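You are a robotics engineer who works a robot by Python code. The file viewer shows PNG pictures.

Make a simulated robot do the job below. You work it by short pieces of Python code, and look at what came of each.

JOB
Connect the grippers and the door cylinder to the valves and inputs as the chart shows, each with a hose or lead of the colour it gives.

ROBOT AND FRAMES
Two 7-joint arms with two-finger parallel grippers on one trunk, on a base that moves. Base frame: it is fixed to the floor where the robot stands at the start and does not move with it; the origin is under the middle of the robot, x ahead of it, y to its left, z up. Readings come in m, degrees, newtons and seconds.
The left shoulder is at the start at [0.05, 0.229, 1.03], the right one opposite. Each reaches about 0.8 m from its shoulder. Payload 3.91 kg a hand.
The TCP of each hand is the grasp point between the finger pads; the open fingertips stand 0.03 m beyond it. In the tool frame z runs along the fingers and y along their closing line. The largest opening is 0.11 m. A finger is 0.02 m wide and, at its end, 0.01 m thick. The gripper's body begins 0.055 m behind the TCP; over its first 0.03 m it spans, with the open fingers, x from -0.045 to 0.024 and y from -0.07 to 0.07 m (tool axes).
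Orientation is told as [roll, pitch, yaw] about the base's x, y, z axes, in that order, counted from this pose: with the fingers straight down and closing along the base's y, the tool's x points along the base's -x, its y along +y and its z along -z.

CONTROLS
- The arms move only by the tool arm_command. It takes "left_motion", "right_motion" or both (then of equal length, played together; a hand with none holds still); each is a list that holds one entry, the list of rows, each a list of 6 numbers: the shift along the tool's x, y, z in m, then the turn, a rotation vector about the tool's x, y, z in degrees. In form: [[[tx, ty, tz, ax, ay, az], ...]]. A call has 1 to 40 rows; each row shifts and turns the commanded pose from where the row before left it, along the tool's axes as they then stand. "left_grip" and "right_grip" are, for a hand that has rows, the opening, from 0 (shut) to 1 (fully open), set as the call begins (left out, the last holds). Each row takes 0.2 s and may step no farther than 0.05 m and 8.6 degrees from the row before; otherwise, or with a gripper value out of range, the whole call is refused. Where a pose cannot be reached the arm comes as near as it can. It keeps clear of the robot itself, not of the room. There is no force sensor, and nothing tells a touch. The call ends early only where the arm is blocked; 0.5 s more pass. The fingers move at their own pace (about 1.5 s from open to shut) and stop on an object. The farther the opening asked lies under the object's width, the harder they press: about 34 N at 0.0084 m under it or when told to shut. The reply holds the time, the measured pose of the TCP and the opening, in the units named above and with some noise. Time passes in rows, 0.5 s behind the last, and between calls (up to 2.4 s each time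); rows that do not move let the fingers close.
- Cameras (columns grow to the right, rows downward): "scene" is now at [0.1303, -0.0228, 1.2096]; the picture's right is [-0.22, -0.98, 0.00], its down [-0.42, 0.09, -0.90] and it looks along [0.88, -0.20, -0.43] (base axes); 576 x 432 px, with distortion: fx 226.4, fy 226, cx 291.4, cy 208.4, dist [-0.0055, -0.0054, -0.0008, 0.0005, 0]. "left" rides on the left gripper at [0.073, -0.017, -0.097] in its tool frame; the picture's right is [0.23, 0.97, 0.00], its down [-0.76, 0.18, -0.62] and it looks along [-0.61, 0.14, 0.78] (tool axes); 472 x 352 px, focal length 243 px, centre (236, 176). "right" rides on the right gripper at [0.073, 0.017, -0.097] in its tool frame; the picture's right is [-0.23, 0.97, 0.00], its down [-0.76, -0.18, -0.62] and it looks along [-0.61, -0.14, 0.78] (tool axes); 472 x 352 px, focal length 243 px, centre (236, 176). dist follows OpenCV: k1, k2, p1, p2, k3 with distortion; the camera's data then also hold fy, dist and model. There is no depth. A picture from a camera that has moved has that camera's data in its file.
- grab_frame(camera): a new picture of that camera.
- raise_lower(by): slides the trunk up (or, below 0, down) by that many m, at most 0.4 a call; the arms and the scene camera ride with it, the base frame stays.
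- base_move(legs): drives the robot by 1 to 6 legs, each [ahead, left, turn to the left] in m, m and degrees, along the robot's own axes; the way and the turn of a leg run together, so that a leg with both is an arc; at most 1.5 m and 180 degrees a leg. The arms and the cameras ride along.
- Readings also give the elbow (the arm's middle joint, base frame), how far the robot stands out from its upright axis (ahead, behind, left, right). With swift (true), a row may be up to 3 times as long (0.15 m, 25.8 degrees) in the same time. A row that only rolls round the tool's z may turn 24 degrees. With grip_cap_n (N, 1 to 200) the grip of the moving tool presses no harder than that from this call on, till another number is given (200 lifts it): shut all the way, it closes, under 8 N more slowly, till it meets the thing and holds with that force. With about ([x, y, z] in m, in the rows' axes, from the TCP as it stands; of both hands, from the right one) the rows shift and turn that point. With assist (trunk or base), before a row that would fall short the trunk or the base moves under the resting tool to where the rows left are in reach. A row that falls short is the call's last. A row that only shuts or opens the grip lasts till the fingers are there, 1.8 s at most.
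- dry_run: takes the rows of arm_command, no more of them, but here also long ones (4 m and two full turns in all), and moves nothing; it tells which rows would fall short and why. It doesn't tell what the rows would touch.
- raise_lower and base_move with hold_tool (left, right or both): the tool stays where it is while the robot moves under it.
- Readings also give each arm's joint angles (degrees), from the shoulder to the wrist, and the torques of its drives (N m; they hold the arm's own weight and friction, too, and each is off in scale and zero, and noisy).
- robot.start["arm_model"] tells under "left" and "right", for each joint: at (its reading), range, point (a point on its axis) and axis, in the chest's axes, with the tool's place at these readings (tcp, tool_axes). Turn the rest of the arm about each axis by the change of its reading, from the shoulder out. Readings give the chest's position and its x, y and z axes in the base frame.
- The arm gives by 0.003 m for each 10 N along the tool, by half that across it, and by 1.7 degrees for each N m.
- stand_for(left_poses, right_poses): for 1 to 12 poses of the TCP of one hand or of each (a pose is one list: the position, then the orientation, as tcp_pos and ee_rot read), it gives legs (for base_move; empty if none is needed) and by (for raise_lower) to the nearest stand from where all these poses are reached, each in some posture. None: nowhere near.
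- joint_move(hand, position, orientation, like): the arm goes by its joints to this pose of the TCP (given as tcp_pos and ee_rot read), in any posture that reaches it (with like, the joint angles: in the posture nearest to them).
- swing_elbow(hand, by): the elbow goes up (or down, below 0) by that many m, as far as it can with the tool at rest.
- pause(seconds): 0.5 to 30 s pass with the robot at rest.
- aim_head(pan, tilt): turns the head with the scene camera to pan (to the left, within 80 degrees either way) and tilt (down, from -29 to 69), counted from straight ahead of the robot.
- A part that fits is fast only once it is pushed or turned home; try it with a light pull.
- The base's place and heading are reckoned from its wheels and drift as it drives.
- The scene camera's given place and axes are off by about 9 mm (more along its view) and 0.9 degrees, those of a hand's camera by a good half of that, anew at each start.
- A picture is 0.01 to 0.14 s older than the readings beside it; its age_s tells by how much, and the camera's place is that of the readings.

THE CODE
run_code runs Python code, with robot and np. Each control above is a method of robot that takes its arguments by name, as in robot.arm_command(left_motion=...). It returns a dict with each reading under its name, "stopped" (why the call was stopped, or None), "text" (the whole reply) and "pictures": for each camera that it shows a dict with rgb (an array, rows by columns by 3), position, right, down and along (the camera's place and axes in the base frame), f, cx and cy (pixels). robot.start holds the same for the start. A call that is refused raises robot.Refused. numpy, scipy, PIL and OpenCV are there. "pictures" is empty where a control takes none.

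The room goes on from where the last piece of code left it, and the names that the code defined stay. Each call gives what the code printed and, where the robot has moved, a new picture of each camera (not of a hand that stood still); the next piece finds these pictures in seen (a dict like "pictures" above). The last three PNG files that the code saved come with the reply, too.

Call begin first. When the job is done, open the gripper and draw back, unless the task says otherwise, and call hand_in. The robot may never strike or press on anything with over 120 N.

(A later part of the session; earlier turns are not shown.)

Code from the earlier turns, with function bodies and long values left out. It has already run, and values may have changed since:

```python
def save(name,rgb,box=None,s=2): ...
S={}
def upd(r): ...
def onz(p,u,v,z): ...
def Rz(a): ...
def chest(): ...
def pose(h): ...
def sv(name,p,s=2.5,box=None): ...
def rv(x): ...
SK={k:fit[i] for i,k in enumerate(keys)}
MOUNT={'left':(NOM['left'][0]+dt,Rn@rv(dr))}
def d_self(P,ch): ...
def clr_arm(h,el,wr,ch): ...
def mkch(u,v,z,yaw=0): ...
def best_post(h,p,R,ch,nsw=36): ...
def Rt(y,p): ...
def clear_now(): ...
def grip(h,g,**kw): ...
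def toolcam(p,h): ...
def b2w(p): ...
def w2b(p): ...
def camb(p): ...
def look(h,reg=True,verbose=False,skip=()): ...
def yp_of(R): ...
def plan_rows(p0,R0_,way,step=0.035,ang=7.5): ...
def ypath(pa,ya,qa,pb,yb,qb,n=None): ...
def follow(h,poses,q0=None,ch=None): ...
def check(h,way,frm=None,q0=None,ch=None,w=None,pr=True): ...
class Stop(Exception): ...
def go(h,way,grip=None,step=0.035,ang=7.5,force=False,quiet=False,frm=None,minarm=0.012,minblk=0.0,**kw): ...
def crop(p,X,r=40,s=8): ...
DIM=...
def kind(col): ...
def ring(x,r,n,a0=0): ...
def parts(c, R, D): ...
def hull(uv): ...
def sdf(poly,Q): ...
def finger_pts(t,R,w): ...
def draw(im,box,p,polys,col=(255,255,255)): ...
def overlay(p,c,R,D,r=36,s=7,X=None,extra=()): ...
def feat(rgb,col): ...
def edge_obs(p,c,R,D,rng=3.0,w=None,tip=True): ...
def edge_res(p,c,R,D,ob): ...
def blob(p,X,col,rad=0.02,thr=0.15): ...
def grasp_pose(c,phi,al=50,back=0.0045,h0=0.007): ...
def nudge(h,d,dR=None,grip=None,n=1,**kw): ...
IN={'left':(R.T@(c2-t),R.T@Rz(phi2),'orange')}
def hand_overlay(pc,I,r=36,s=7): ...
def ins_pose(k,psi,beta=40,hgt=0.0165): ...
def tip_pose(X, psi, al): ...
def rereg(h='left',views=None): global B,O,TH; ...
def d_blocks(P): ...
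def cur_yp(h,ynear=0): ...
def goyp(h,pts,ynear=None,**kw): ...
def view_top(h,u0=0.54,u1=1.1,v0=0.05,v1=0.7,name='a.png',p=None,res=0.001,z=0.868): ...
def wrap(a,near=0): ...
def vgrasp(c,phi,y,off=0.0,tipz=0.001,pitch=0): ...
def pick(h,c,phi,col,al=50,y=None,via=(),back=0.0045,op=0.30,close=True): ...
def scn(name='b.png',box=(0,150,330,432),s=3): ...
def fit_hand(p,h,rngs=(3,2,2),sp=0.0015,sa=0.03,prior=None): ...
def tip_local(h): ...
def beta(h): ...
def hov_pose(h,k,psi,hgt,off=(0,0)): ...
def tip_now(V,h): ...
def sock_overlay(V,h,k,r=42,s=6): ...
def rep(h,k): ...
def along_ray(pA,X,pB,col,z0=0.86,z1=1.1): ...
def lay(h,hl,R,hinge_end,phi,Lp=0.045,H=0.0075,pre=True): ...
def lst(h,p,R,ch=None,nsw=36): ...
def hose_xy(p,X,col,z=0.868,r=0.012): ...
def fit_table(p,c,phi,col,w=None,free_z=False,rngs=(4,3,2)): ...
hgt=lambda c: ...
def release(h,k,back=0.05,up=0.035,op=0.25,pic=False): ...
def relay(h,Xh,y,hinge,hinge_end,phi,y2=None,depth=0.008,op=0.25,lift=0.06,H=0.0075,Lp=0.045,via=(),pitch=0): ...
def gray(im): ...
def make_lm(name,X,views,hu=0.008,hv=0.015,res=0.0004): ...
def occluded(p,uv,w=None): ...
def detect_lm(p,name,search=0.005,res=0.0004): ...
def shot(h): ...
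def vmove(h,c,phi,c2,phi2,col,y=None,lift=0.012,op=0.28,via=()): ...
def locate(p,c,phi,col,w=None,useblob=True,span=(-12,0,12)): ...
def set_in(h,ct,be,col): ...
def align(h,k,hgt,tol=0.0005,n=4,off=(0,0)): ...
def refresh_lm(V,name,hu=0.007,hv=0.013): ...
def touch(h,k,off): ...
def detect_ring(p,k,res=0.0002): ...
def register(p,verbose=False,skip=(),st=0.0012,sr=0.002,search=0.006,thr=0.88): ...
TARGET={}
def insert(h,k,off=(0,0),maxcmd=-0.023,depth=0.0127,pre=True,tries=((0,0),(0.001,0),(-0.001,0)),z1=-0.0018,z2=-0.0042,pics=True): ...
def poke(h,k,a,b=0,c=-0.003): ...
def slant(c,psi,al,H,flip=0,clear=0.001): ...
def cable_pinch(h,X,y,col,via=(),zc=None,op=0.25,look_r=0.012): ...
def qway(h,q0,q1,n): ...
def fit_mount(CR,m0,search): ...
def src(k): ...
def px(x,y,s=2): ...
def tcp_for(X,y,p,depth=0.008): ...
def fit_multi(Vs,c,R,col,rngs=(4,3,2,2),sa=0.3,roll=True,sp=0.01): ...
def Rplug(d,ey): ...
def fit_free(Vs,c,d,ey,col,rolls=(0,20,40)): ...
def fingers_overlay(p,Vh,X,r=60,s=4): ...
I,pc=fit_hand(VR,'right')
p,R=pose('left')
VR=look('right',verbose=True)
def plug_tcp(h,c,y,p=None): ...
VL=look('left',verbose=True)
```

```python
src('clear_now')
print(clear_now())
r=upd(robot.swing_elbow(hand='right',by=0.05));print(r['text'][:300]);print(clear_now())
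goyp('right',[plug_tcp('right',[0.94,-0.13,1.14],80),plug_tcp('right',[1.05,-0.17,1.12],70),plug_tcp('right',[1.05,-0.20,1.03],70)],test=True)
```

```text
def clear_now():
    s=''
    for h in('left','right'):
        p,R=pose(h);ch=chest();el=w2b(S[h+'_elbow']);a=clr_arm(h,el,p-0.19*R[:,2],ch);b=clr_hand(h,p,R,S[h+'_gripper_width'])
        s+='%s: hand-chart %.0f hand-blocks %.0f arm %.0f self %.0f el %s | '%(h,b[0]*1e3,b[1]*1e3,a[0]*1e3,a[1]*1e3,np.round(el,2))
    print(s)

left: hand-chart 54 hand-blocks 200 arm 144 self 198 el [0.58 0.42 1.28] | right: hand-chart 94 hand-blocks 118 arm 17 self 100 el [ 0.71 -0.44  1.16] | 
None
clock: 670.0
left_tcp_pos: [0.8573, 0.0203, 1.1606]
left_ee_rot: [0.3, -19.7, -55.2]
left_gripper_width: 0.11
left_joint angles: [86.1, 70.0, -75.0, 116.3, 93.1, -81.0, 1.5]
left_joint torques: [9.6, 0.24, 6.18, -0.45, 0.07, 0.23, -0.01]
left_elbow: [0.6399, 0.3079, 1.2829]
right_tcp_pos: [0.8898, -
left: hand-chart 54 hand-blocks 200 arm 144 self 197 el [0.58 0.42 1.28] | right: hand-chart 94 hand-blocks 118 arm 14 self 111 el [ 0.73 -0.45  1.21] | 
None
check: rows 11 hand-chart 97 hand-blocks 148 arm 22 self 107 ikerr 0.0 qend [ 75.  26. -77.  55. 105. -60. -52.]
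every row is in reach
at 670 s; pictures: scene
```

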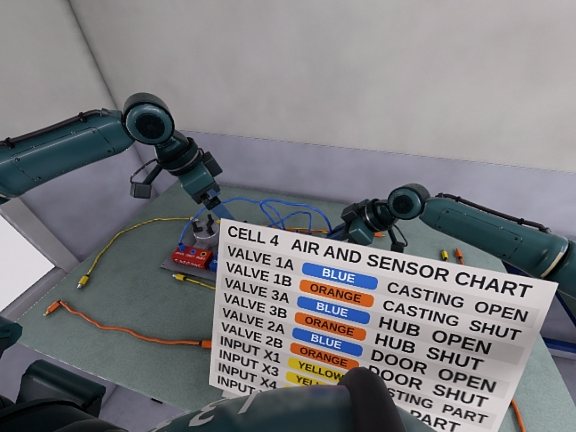

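```python
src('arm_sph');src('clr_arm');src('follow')
p,R=pose('right');print(np.round(S['right_joint angles']));lst('right',p,R,nsw=48)
c,C=chest();print(c)
print('trunk +0.05');lst('right',p,R,ch=(c+[0,0,0.05],C),nsw=36)
print('base -0.05 v');lst('right',p,R,ch=(c+[0,-0.05,0.0],C),nsw=36)
```

```text
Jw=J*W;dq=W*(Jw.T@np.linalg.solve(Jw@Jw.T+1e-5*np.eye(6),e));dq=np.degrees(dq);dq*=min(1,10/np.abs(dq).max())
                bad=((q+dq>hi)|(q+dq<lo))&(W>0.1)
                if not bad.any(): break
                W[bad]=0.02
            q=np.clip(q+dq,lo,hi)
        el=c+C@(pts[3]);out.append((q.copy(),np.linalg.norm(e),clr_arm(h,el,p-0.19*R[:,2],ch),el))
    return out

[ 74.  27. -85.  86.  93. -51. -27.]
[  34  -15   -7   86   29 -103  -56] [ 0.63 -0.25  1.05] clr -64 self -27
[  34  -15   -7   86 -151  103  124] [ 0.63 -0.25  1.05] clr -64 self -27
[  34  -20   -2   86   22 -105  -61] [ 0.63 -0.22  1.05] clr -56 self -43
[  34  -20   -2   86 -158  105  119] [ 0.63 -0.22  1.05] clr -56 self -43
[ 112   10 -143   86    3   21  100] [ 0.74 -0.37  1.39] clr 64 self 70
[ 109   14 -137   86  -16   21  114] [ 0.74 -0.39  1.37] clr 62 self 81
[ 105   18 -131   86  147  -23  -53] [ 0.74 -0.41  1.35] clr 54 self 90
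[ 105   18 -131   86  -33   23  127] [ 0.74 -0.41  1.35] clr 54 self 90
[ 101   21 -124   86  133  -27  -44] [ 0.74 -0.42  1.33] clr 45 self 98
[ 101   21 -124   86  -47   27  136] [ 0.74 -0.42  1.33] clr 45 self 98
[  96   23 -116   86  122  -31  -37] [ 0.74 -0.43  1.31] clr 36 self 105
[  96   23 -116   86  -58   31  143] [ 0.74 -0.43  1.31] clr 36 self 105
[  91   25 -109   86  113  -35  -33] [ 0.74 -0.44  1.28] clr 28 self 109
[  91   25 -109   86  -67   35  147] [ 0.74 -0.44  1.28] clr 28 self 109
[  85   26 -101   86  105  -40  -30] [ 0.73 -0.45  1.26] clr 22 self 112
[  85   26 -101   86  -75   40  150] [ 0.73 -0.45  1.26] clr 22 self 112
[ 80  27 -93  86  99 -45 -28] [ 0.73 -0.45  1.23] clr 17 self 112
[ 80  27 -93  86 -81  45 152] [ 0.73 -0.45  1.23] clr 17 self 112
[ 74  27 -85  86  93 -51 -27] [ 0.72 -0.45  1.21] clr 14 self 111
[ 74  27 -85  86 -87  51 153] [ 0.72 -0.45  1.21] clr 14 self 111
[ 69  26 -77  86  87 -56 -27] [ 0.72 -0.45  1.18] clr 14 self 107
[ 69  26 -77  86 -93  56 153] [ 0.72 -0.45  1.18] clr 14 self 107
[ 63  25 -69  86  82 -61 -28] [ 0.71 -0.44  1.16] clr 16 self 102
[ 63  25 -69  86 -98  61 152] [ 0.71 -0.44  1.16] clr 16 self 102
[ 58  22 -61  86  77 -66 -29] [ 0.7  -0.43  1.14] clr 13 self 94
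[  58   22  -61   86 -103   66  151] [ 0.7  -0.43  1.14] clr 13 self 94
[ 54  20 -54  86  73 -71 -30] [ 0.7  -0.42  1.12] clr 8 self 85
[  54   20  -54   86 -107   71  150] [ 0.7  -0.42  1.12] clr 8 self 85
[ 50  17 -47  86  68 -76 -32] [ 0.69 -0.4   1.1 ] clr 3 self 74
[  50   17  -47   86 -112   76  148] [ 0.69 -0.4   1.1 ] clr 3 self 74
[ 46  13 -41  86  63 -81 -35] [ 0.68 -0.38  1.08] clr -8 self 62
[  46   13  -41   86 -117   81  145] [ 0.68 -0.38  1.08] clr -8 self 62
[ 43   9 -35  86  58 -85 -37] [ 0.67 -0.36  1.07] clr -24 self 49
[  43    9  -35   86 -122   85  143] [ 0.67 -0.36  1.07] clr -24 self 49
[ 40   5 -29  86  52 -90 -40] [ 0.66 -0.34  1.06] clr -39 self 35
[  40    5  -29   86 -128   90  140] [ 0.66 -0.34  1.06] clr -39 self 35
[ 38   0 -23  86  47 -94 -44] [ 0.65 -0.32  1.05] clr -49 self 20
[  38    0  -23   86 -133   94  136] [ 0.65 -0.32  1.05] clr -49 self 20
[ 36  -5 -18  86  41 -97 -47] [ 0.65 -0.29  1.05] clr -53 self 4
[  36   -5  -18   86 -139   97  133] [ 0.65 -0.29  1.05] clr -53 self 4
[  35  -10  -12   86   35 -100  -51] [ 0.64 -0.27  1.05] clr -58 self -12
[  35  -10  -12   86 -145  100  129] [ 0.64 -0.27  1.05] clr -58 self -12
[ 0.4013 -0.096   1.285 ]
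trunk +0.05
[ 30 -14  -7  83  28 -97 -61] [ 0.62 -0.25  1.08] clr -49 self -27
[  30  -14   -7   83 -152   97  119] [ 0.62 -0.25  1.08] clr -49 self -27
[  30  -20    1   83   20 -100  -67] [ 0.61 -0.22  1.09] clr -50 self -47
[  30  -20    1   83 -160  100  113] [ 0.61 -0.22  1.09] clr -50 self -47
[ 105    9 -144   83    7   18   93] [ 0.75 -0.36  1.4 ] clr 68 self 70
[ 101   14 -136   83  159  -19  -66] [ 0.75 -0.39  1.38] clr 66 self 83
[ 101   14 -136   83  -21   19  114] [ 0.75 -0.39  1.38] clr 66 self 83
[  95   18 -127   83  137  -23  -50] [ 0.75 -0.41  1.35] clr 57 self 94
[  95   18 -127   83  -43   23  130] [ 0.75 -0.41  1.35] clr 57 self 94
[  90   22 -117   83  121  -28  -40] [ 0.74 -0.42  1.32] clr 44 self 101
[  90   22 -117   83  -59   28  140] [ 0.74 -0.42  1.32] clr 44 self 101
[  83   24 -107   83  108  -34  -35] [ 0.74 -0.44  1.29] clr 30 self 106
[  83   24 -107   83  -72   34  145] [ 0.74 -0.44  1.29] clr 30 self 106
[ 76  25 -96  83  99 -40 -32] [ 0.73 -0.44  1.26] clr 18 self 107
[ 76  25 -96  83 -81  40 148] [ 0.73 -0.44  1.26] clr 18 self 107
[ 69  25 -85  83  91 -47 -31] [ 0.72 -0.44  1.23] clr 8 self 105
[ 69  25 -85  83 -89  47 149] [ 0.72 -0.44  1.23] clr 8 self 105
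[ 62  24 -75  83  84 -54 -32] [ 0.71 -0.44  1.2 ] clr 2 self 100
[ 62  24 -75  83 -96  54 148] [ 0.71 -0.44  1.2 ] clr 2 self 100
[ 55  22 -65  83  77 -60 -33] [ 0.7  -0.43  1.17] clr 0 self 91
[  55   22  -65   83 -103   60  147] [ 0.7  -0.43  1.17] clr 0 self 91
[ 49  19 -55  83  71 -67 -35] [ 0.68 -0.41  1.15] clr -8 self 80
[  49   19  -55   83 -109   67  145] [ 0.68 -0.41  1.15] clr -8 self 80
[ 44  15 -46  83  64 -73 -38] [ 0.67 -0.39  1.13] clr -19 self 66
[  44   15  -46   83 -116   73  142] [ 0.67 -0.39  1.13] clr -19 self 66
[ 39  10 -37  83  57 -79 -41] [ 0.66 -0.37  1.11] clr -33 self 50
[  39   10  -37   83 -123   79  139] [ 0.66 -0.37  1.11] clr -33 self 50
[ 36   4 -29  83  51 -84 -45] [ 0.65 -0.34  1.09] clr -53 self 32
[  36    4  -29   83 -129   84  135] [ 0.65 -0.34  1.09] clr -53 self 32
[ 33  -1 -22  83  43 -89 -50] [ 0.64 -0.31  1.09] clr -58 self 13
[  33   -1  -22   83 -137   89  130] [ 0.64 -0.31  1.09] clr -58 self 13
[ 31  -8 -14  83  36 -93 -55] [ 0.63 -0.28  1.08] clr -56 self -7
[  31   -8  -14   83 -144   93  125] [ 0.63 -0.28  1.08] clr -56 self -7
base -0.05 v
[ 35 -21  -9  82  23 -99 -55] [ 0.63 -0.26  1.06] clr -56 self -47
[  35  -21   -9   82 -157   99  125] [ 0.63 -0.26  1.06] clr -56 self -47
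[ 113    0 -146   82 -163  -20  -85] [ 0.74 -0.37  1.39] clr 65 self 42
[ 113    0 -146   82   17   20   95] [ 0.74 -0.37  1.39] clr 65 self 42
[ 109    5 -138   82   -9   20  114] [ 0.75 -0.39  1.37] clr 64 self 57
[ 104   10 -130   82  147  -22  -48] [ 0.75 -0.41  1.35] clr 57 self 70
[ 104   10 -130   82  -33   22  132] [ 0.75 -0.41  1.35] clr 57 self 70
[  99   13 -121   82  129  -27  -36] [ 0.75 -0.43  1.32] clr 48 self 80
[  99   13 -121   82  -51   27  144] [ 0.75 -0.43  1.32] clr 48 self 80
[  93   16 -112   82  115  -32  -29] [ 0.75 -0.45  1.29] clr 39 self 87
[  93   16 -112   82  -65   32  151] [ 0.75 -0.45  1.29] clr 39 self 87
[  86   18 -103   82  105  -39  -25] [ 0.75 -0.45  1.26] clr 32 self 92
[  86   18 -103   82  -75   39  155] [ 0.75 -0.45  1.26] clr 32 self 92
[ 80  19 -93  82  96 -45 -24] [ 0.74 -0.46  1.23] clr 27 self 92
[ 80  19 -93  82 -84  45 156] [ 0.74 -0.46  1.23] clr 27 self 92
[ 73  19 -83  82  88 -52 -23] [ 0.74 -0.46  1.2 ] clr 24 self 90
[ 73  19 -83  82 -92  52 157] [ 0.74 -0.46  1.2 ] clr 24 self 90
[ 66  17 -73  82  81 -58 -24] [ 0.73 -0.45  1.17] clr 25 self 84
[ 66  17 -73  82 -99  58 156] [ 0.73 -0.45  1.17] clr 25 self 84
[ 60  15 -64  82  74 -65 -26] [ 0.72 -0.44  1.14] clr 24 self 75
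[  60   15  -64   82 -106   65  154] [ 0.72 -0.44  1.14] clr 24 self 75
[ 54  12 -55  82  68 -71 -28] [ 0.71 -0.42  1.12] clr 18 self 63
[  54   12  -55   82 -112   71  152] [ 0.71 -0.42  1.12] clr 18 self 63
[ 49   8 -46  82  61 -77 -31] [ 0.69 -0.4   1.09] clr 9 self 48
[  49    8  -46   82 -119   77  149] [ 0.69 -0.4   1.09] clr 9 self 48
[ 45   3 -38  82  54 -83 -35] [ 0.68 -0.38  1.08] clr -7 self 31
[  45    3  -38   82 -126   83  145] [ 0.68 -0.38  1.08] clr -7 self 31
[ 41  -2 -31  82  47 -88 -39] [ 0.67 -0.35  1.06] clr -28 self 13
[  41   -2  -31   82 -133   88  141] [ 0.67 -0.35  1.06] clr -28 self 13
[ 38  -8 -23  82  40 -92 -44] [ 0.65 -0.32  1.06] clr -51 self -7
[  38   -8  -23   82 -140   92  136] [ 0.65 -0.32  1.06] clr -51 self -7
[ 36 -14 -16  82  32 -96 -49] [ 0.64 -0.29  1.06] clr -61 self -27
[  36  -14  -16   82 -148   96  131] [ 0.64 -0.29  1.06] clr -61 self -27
at 670 s; pictures: none, as the robot has not moved
```

```python
r=upd(robot.swing_elbow(hand='right',by=0.10));clear_now()
goyp('right',[plug_tcp('right',[0.94,-0.13,1.14],80)],step=0.015);clear_now()
ims=[look('left')['rgb'][::-1,::-1]]
goyp('right',[plug_tcp('right',[1.05,-0.17,1.12],70)],step=0.015);clear_now()
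ims.append(look('left')['rgb'][::-1,::-1])
save('a.png',np.hstack(ims),None,1.5);scn('b.png',(200,100,460,280),4);
```

```text
left: hand-chart 54 hand-blocks 200 arm 144 self 197 el [0.58 0.42 1.28] | right: hand-chart 94 hand-blocks 118 arm 39 self 105 el [ 0.74 -0.43  1.31] | 
right at [ 0.938 -0.147  1.159] err [ 0.8 -0.4 -1.1] deg 0.6 w 0.0128 q [ 106   32 -110   86  131  -48  -42] clr h 97 147 a 54
left: hand-chart 55 hand-blocks 199 arm 144 self 197 el [0.58 0.42 1.28] | right: hand-chart 106 hand-blocks 234 arm 107 self 125 el [ 0.71 -0.48  1.35] | 
right at [ 1.043 -0.185  1.141] err [-2.   1.6  1.4] deg 0.3 w 0.0128 q [ 100   24 -108   58  134  -54  -50] clr h 126 172 a 84
left: hand-chart 55 hand-blocks 199 arm 144 self 195 el [0.58 0.41 1.28] | right: hand-chart 191 hand-blocks 174 arm 85 self 106 el [ 0.74 -0.44  1.33] |
at 676 s; pictures: scene, right, a.png, b.png
```

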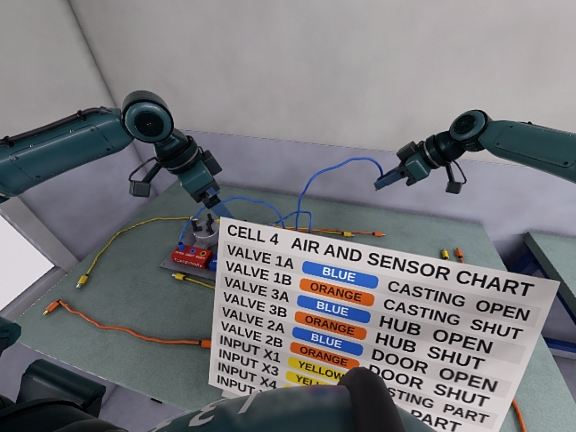

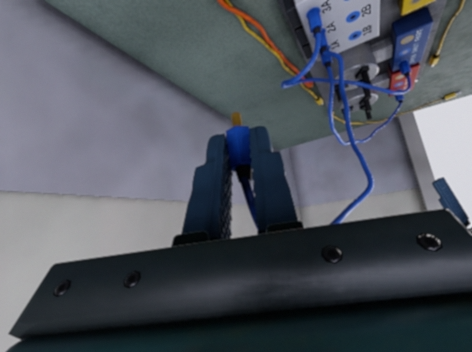

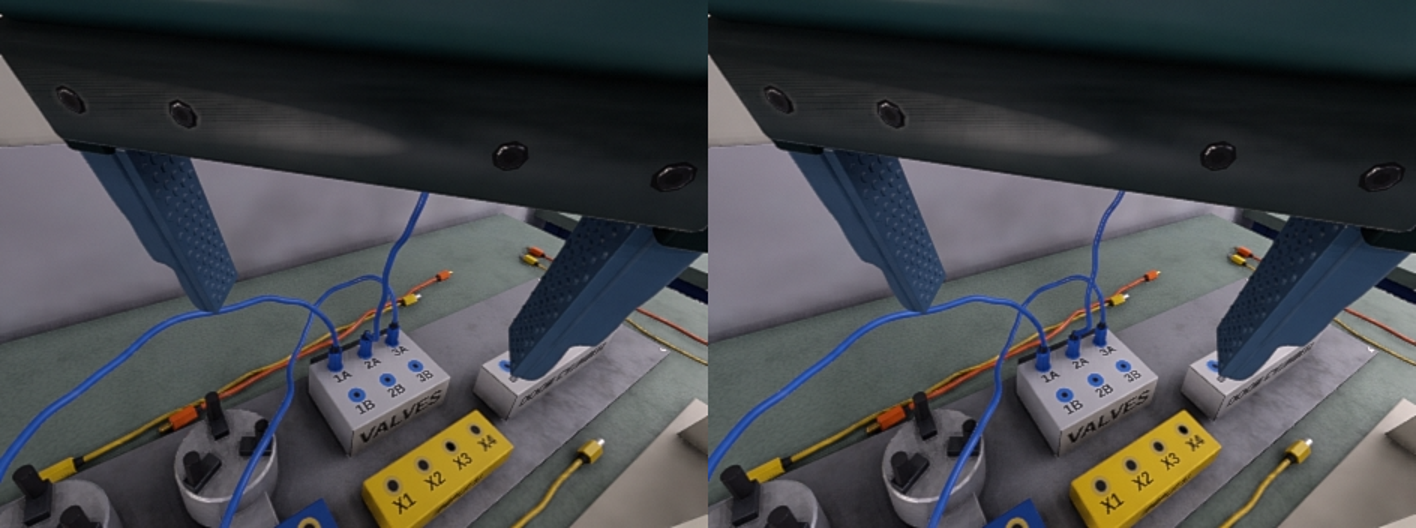

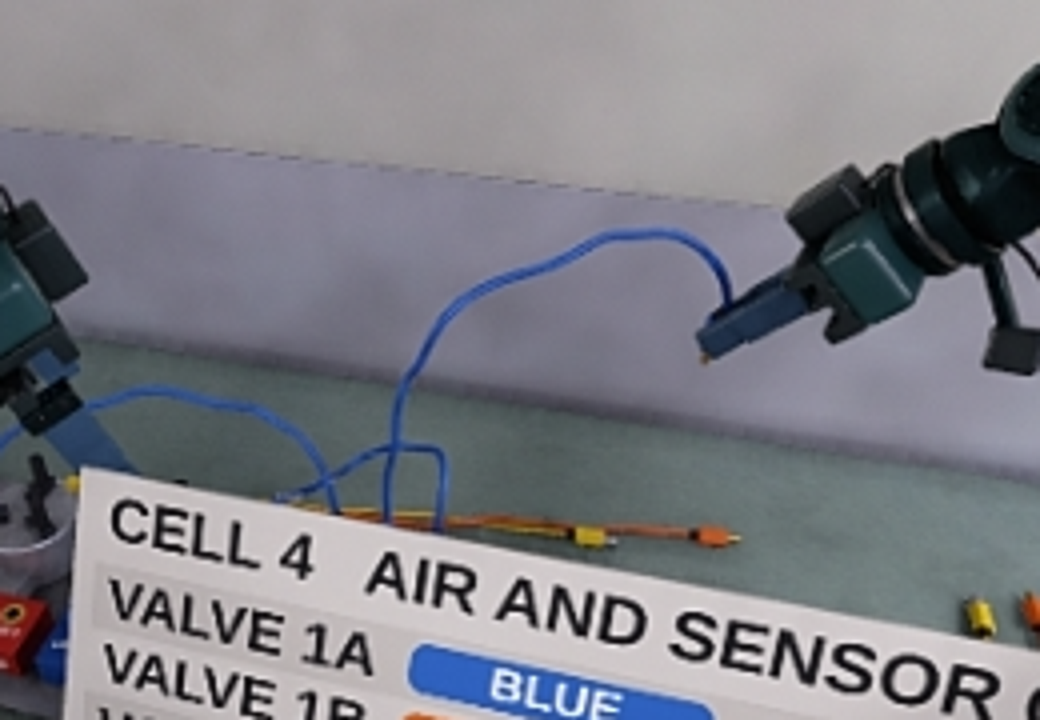

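```python
goyp('right',[plug_tcp('right',[1.08,-0.11,1.08],45),plug_tcp('right',[1.07,-0.11,0.97],45)],step=0.015);clear_now()
ims=[look('left')['rgb'][::-1,::-1]]
t,R=hov_pose('right','D_OPEN',75,0.03)
goyp('right',[plug_tcp('right',[0.99,-0.13,0.97],60),(t,75,-beta('right'))],step=0.015);clear_now()
ims.append(look('left')['rgb'][::-1,::-1])
save('a.png',np.hstack(ims),None,1.5);scn('b.png',(200,100,460,280),4);
```

```text
right at [ 1.061 -0.125  0.988] err [ 3.2 -2.5 -1.6] deg 0.2 w 0.0128 q [  91   10 -126   55  122  -23  -13] clr h 170 91 a 13
left: hand-chart 55 hand-blocks 199 arm 144 self 198 el [0.58 0.42 1.28] | right: hand-chart 173 hand-blocks 91 arm 9 self 72 el [ 0.76 -0.36  1.27] | 
right at [ 0.9   -0.117  0.988] err [-0.3 -0.1  0.6] deg 0.5 w 0.0128 q [  94   26 -124   92  113  -22  -28] clr h 63 63 a 22
left: hand-chart 55 hand-blocks 199 arm 144 self 198 el [0.58 0.42 1.28] | right: hand-chart 62 hand-blocks 64 arm 21 self 112 el [ 0.73 -0.45  1.3 ] |
at 682 s; pictures: scene, right, a.png, b.png
```

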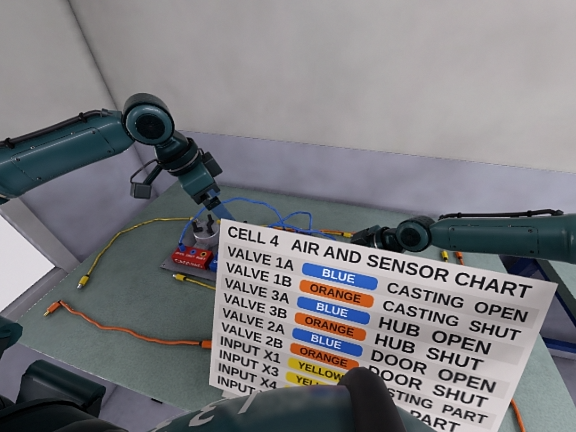

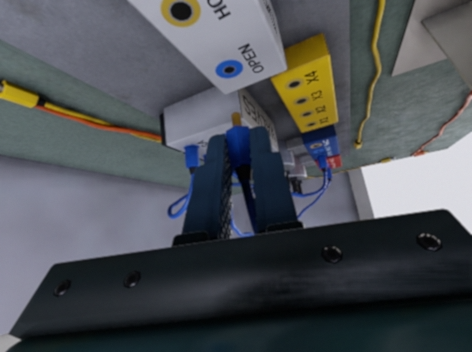

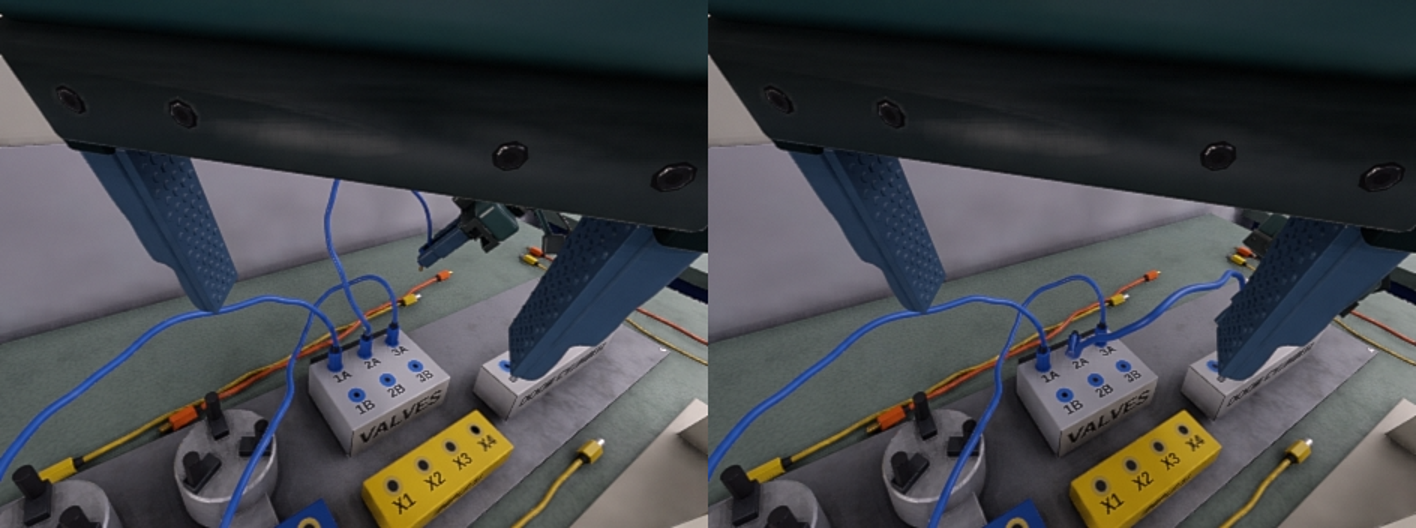

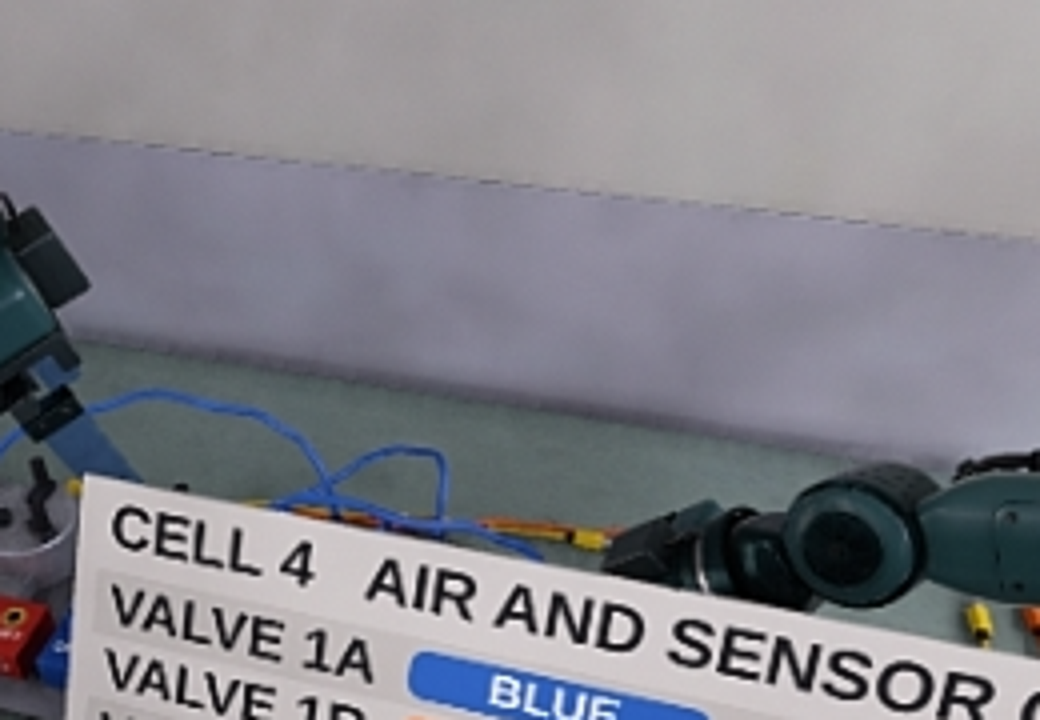

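```python
t,R=hov_pose('right','D_OPEN',88,0.02)
goyp('right',[(t,88,-beta('right'))],step=0.015);r=upd(robot.swing_elbow(hand='right',by=0.03));clear_now()
TARGET['right']='D_OPEN'
VR=align('right','D_OPEN',0.006,n=4)
goyp('left',[([0.845,0.06,1.14],-55,-10)],grip=1,step=0.025)
VL=look('left',verbose=True,skip=('D_OPEN',));sv('a.png',VL,2)
VR=look('right',verbose=True);save('b.png',np.hstack([sock_overlay(VR,'right','D_OPEN')]),None,1)
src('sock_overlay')
```

```text
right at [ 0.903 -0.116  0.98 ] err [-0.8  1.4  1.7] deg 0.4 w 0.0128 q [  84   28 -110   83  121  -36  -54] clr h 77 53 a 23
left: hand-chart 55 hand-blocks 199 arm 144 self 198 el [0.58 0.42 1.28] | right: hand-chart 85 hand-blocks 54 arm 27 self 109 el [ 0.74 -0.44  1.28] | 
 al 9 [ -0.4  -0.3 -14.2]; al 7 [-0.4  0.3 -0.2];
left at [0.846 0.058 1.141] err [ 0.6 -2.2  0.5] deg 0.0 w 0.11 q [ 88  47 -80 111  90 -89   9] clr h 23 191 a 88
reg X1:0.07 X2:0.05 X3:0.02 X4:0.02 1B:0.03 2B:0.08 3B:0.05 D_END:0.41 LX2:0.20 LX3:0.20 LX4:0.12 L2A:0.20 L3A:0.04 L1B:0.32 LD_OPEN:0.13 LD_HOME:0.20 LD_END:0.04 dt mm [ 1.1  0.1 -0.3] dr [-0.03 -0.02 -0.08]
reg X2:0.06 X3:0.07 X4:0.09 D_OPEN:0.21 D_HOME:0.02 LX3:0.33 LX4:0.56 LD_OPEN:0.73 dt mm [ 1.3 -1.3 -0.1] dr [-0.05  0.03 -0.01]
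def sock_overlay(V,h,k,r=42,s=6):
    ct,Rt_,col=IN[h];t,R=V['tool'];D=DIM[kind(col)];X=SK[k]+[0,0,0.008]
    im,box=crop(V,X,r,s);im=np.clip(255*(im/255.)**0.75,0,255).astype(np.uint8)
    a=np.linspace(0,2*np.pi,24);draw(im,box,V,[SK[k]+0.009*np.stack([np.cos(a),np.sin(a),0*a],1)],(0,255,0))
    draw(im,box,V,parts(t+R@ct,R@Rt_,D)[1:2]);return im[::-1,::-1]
at 686 s; pictures: scene, right, left, a.png, b.png
```

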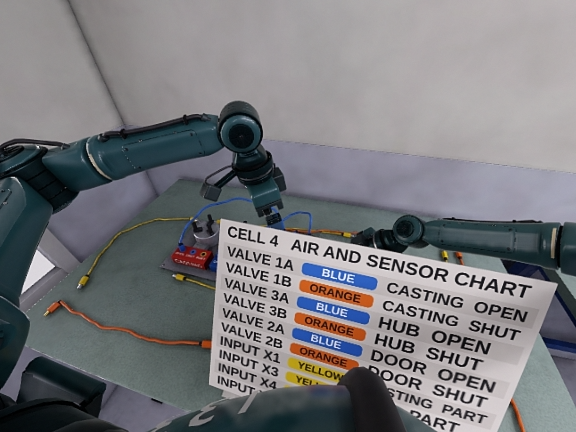

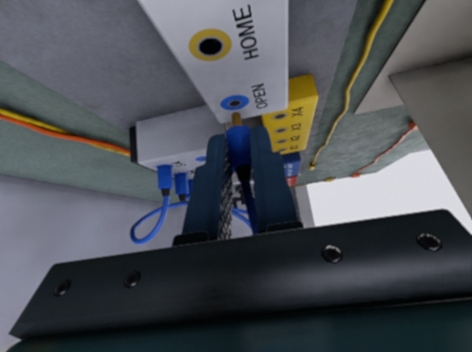

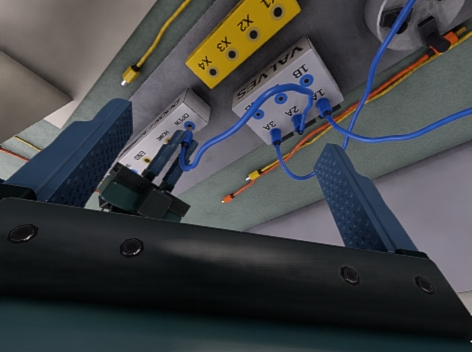

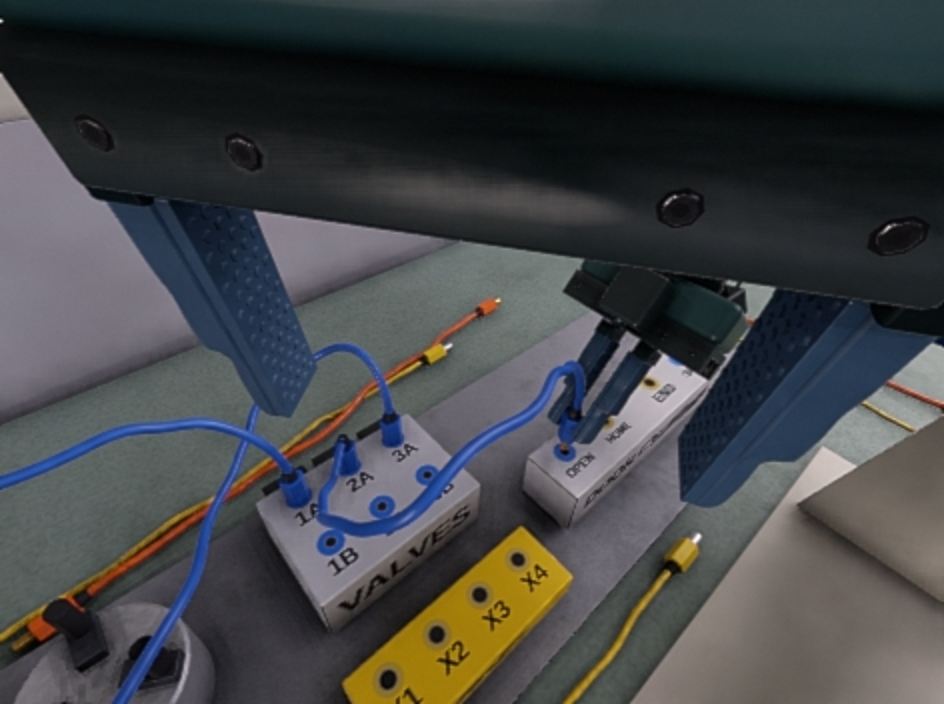

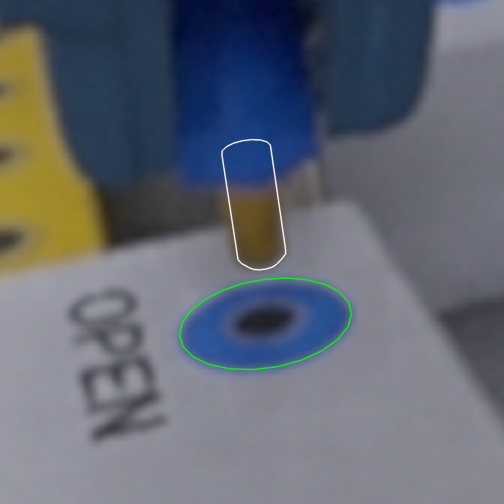

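```python
def side_overlay(Vs,Vh,h,k,r=24,s=12):
    ct,Rt_,col=IN[h];t,R=Vh['tool'];D=DIM[kind(col)];X=SK[k]+[0,0,0.012]
    im,box=crop(Vs,X,r,s);im=np.clip(255*(im/255.)**0.7,0,255).astype(np.uint8)
    a=np.linspace(0,2*np.pi,24);draw(im,box,Vs,[SK[k]+0.009*np.stack([np.cos(a),np.sin(a),0*a],1)],(0,255,0))
    draw(im,box,Vs,parts(t+R@ct,R@Rt_,D)[:2]);return im[::-1,::-1]
save('a.png',side_overlay(VL,VR,'right','D_OPEN'),None,1)
print(tip_now(VR,'right')[0]-SK['D_OPEN'],np.linalg.norm(VL['position']-SK['D_OPEN']))
```

```text
[ 0.0006 -0.0004  0.0063] 0.3959037871929216
at 686 s; pictures: a.png
```

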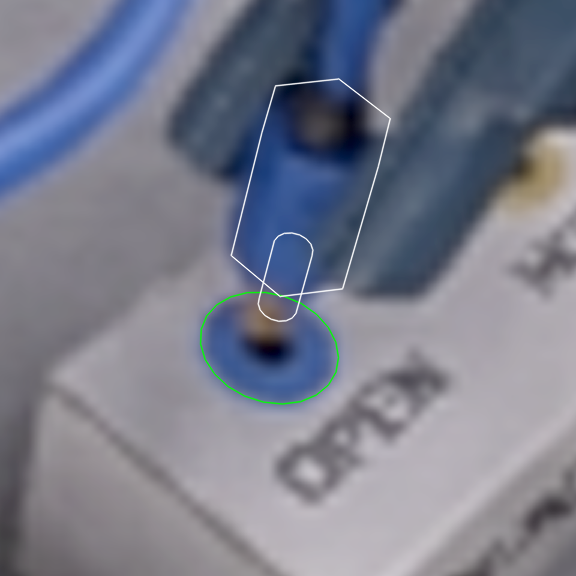

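```python
def shifted(h,s,dbe=0):
    ct,Rt_,col=IN[h];T=tip_local(h);d=T-MOUNT[h][0];d[1]=0;d/=np.linalg.norm(d)
    Rn=rv([0,np.radians(dbe),0])@Rt_;L=np.linalg.norm(T-ct)
    return (T+s*d-Rn[:,0]*L,Rn,col)
I0=IN['right'];ims=[]
VLs=[look('left',skip=('D_OPEN',)) for i in range(3)];VL=VLs[0];VL['rgb']=np.mean([v['rgb'] for v in VLs],0).astype(np.uint8)
for s,db in((0.002,0),(0.003,-2),(0.004,-4)):
    IN['right']=I0;IN['right']=shifted('right',s,db);ims.append(side_overlay(VL,VR,'right','D_OPEN',r=20,s=11))
IN['right']=I0;save('a.png',np.hstack(ims),None,1);print(I0[0],beta('right'))
```

```text
[-0.0009  0.0003  0.026 ] 38.800684856155975
at 686 s; pictures: a.png
```

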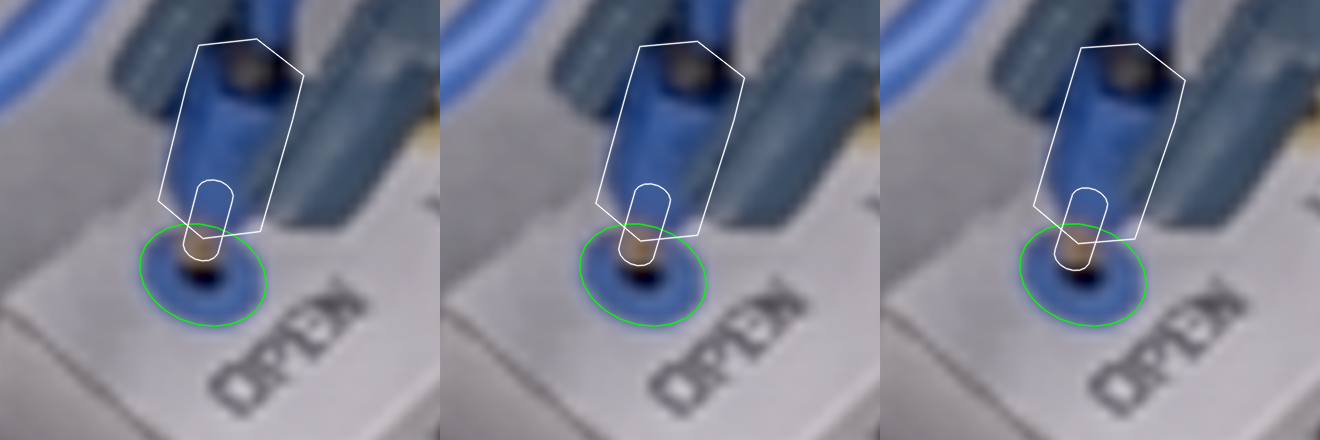

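```python
IN['right']=shifted('right',0.0028,-1.5);print(IN['right'][0],beta('right'))
insert('right','D_OPEN',pre=False,tries=((0,0),(0.001,0),(-0.001,0)))
clear_now()
```

```text
[-0.0015  0.0003  0.0282] 37.300684856155975
 al 7 [-0.7 -2.  -2. ]; al 7 [-0.9 -0.5 -0.9]; al 8 [ 0.1 -0.5 -0.5];
  cmd -4.0 tip [-0.1  0.1 -2.3] n 6 tq 13.55
  cmd -9.0 tip [-0.1 -0.1 -6.3] n 5 tq 12.5
  cmd -17.0 tip [ -0.1   0.3 -12. ] n 5 tq 11.0
  cmd -20.0 tip [ -0.    0.2 -12.8] n 3 tq 9.19
  cmd -23.0 tip [  0.1   0.8 -13.2] n 3 tq 7.3
  cmd -10.2 tip [ -0.1   0.1 -12.7] n 2 tq 16.39
D_OPEN ('blue', -13.2, -12.7)
left: hand-chart 21 hand-blocks 196 arm 88 self 156 el [0.68 0.34 1.28] | right: hand-chart 86 hand-blocks 22 arm 20 self 103 el [ 0.74 -0.43  1.26] |
at 692 s; pictures: scene, right, a.png
```

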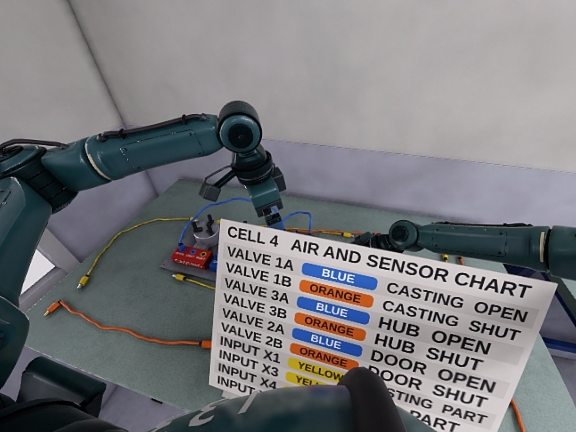

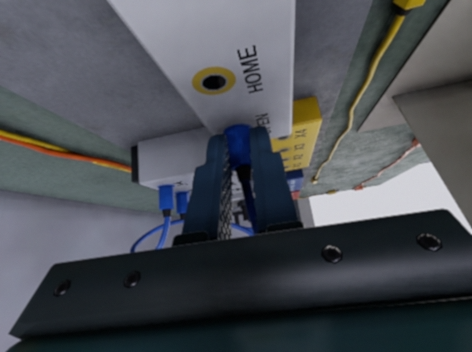

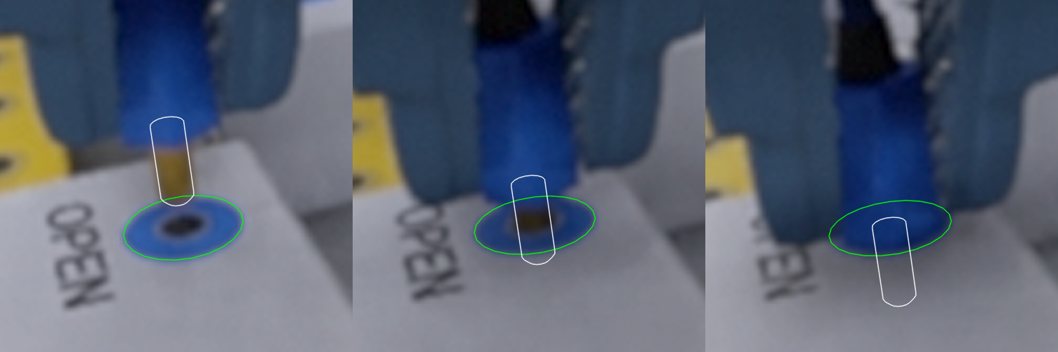

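```python
VR=release('right','D_OPEN',back=0.06,up=0.04,pic=False);clear_now()
sv('b.png',VR,2);VL=look('left',verbose=True);sv('a.png',VL,2)
```

```text
left: hand-chart 21 hand-blocks 196 arm 89 self 159 el [0.68 0.35 1.28] | right: hand-chart 63 hand-blocks 62 arm 52 self 131 el [ 0.72 -0.49  1.28] | 
reg X1:0.06 X2:0.05 X3:0.07 X4:0.07 2B:0.05 3B:0.02 D_HOME:0.05 LX2:0.20 LX3:0.18 LX4:0.09 L2A:0.12 L3A:0.07 L2B:0.24 L3B:0.20 LD_OPEN:0.06 LD_HOME:0.13 LD_SHUT:0.11 dt mm [1.3 0.9 0.1] dr [-0.03 -0.01 -0.11]
at 695 s; pictures: scene, right, b.png, a.png
```

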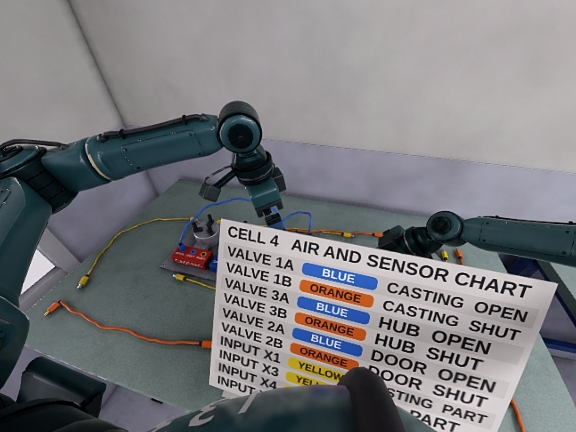

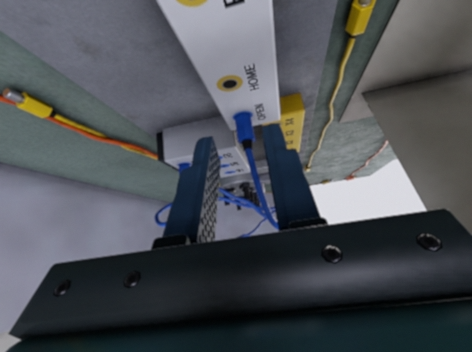

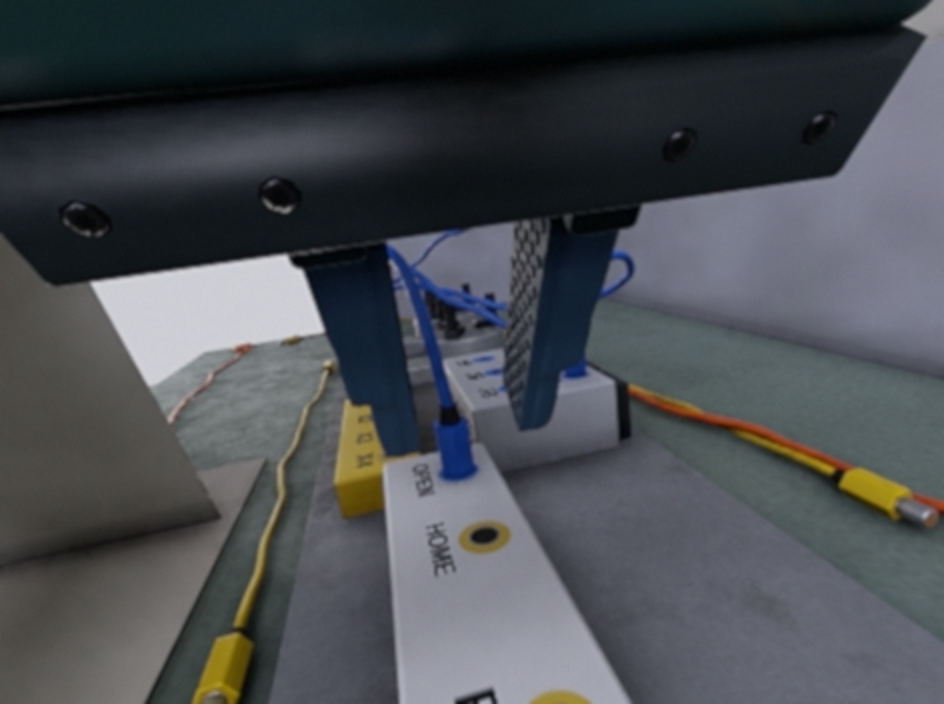

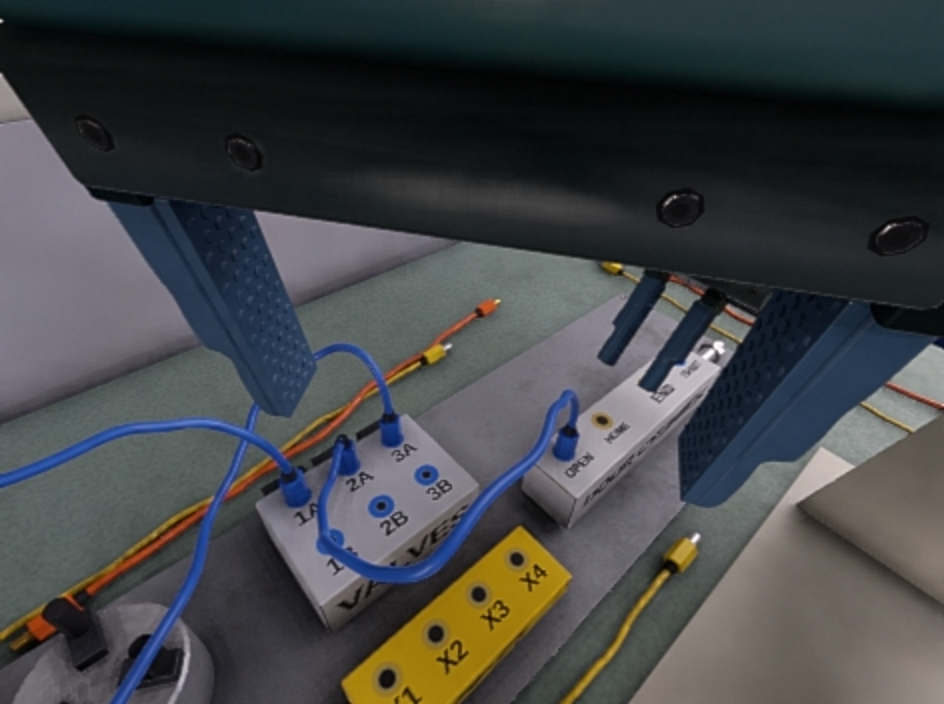

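```python
goyp('right',[([0.90,-0.30,1.06],80,-30)],quiet=True)
VA=VL
goyp('left',[([0.86,0.17,1.13],-30,-12)],step=0.025,quiet=True)
VB=look('left',verbose=True);sv('a.png',VB,2)
for (x,y) in [(560,405),(535,458),(500,485),(470,515),(445,555),(410,573),(370,571),(335,548),(322,510),(333,465)]:
    X=onz(VA,*px(x,y),1.0)
    print((x,y),along_ray(VA,X,VB,'blue',0.93,1.1))
```

```text
reg H_SHUT:0.03 H_PART:0.03 X1:0.05 X2:0.05 X3:0.04 X4:0.04 1B:0.03 3B:0.06 D_HOME:0.03 D_END:0.10 LX1:0.13 LX2:0.10 LX3:0.09 LX4:0.04 L1A:0.18 L2A:0.14 L3A:0.14 L1B:0.17 LD_OPEN:0.07 LD_HOME:0.18 dt mm [ 1.1  0.7 -0.2] dr [-0.05  0.02 -0.06]
(560, 405) [(array([ 0.8895, -0.0541,  1.0112]), 66)]
(535, 458) [(array([ 0.8683, -0.0072,  1.0225]), 115)]
(500, 485) [(array([ 0.8877, -0.0066,  0.9775]), 119), (array([0.8648, 0.0217, 1.0312]), 8), (array([0.8616, 0.0256, 1.0387]), 18), (array([0.8577, 0.0304, 1.0477]), 4), (array([0.8495, 0.0405, 1.067 ]), 69), (array([0.8405, 0.0515, 1.088 ]), 5)]
(470, 515) [(array([0.8995, 0.0044, 0.9417]), 48), (array([0.8616, 0.0427, 1.0332]), 76), (array([0.8463, 0.0583, 1.0702]), 4), (array([0.8417, 0.0629, 1.0812]), 18), (array([0.8358, 0.0688, 1.0955]), 19)]
(445, 555) [(array([0.8548, 0.0621, 1.034 ]), 123), (array([0.8311, 0.0819, 1.0965]), 15)]
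(410, 573) [(array([0.8612, 0.0747, 1.026 ]), 61), (array([0.8363, 0.0897, 1.0887]), 46)]
(370, 571) [(array([0.8777, 0.0841, 1.0137]), 36)]
(335, 548) [(array([0.9406, 0.0778, 0.932 ]), 9), (array([0.903 , 0.0882, 1.0012]), 70), (array([0.8744, 0.0961, 1.054 ]), 19)]
(322, 510) [(array([0.9546, 0.0749, 0.954 ]), 29), (array([0.8938, 0.0913, 1.049 ]), 9)]
(333, 465) [(array([0.977 , 0.0542, 0.9567]), 102), (array([0.9228, 0.073 , 1.0307]), 34), (array([0.9129, 0.0764, 1.0442]), 6)]
at 698 s; pictures: scene, right, left, a.png
```

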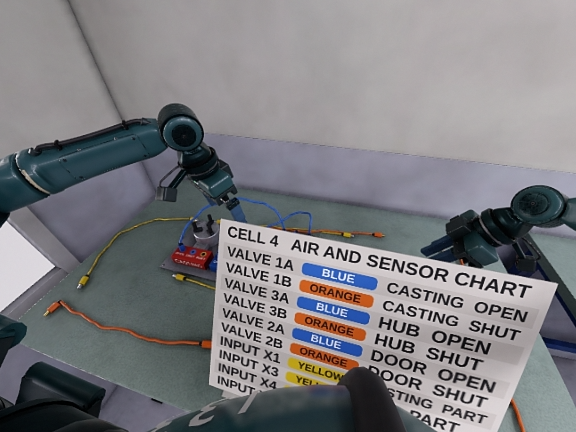

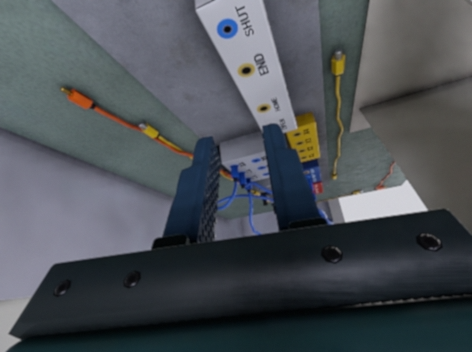

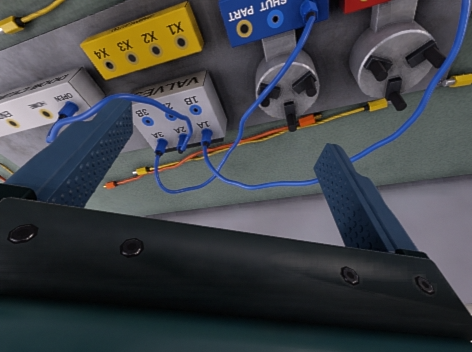

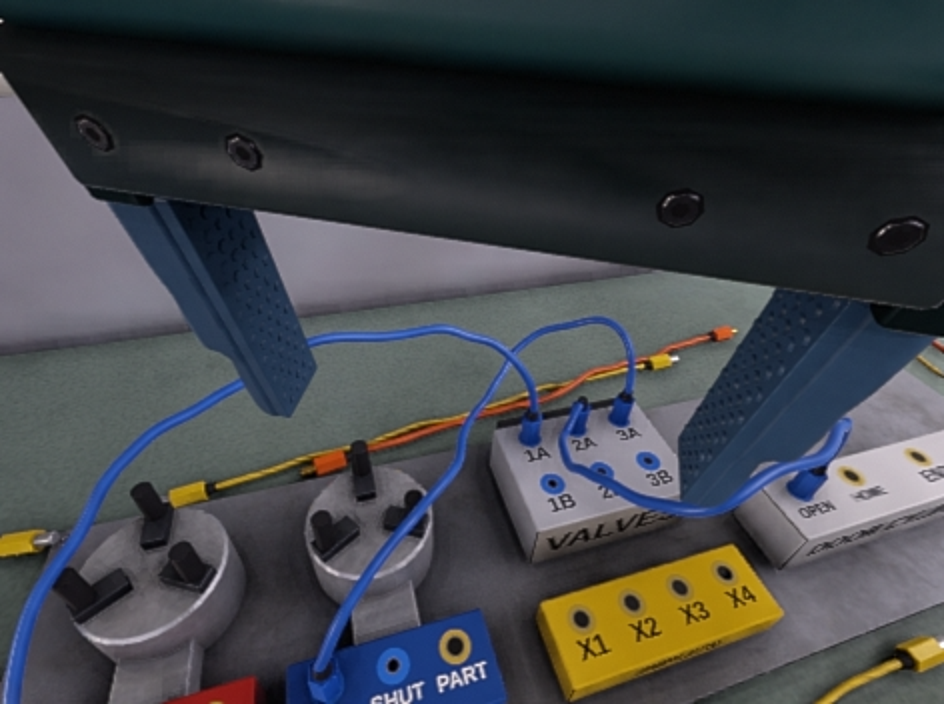

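```python
goyp('left',[([0.84,0.28,1.15],-40,-20)],step=0.03,quiet=True)
X0=np.array([0.8616,0.0427,1.0332])
pts=[([0.90,-0.18,1.14],90,-30),(tcp_for(X0+[0,0,0.05],100,-20),100,-20),(tcp_for(X0,100,-20,0.012),100,-20),(tcp_for([0.90,0.015,1.072],80,-20),80,-20),(tcp_for([0.95,-0.02,1.085],54,-15),54,-15),(tcp_for([1.01,-0.065,1.06],35,-10),35,-10),(tcp_for([1.05,-0.10,1.0],20,-5),20,-5)]
for n in (3,7): goyp('right',pts[:n],test=True)
```

```text
check: rows 14 hand-chart 31 hand-blocks 131 arm 57 self 28 ikerr 0.0 qend [ 101.   -6. -118.   70.  126.  -51.  -39.]
every row is in reach
check: rows 30 hand-chart 31 hand-blocks 109 arm -7 self 1 ikerr 16.3 qend [  85.  -19. -136.    6.  135.  -76.    3.]
right hand would fall short: row 29, 30 (row 29: the arm is stretched; short by 0.004 m and 1.0 degrees; no clear posture reaches the last pose from here; it does with the base 0.1 m ahead and 0.0 to the left; it does with the tool turned by [5.0, -30.0, 0.0] degrees about the base axes; with assist the robot looks for a place from which the rows are in reach)
at 699 s; pictures: scene, left
```

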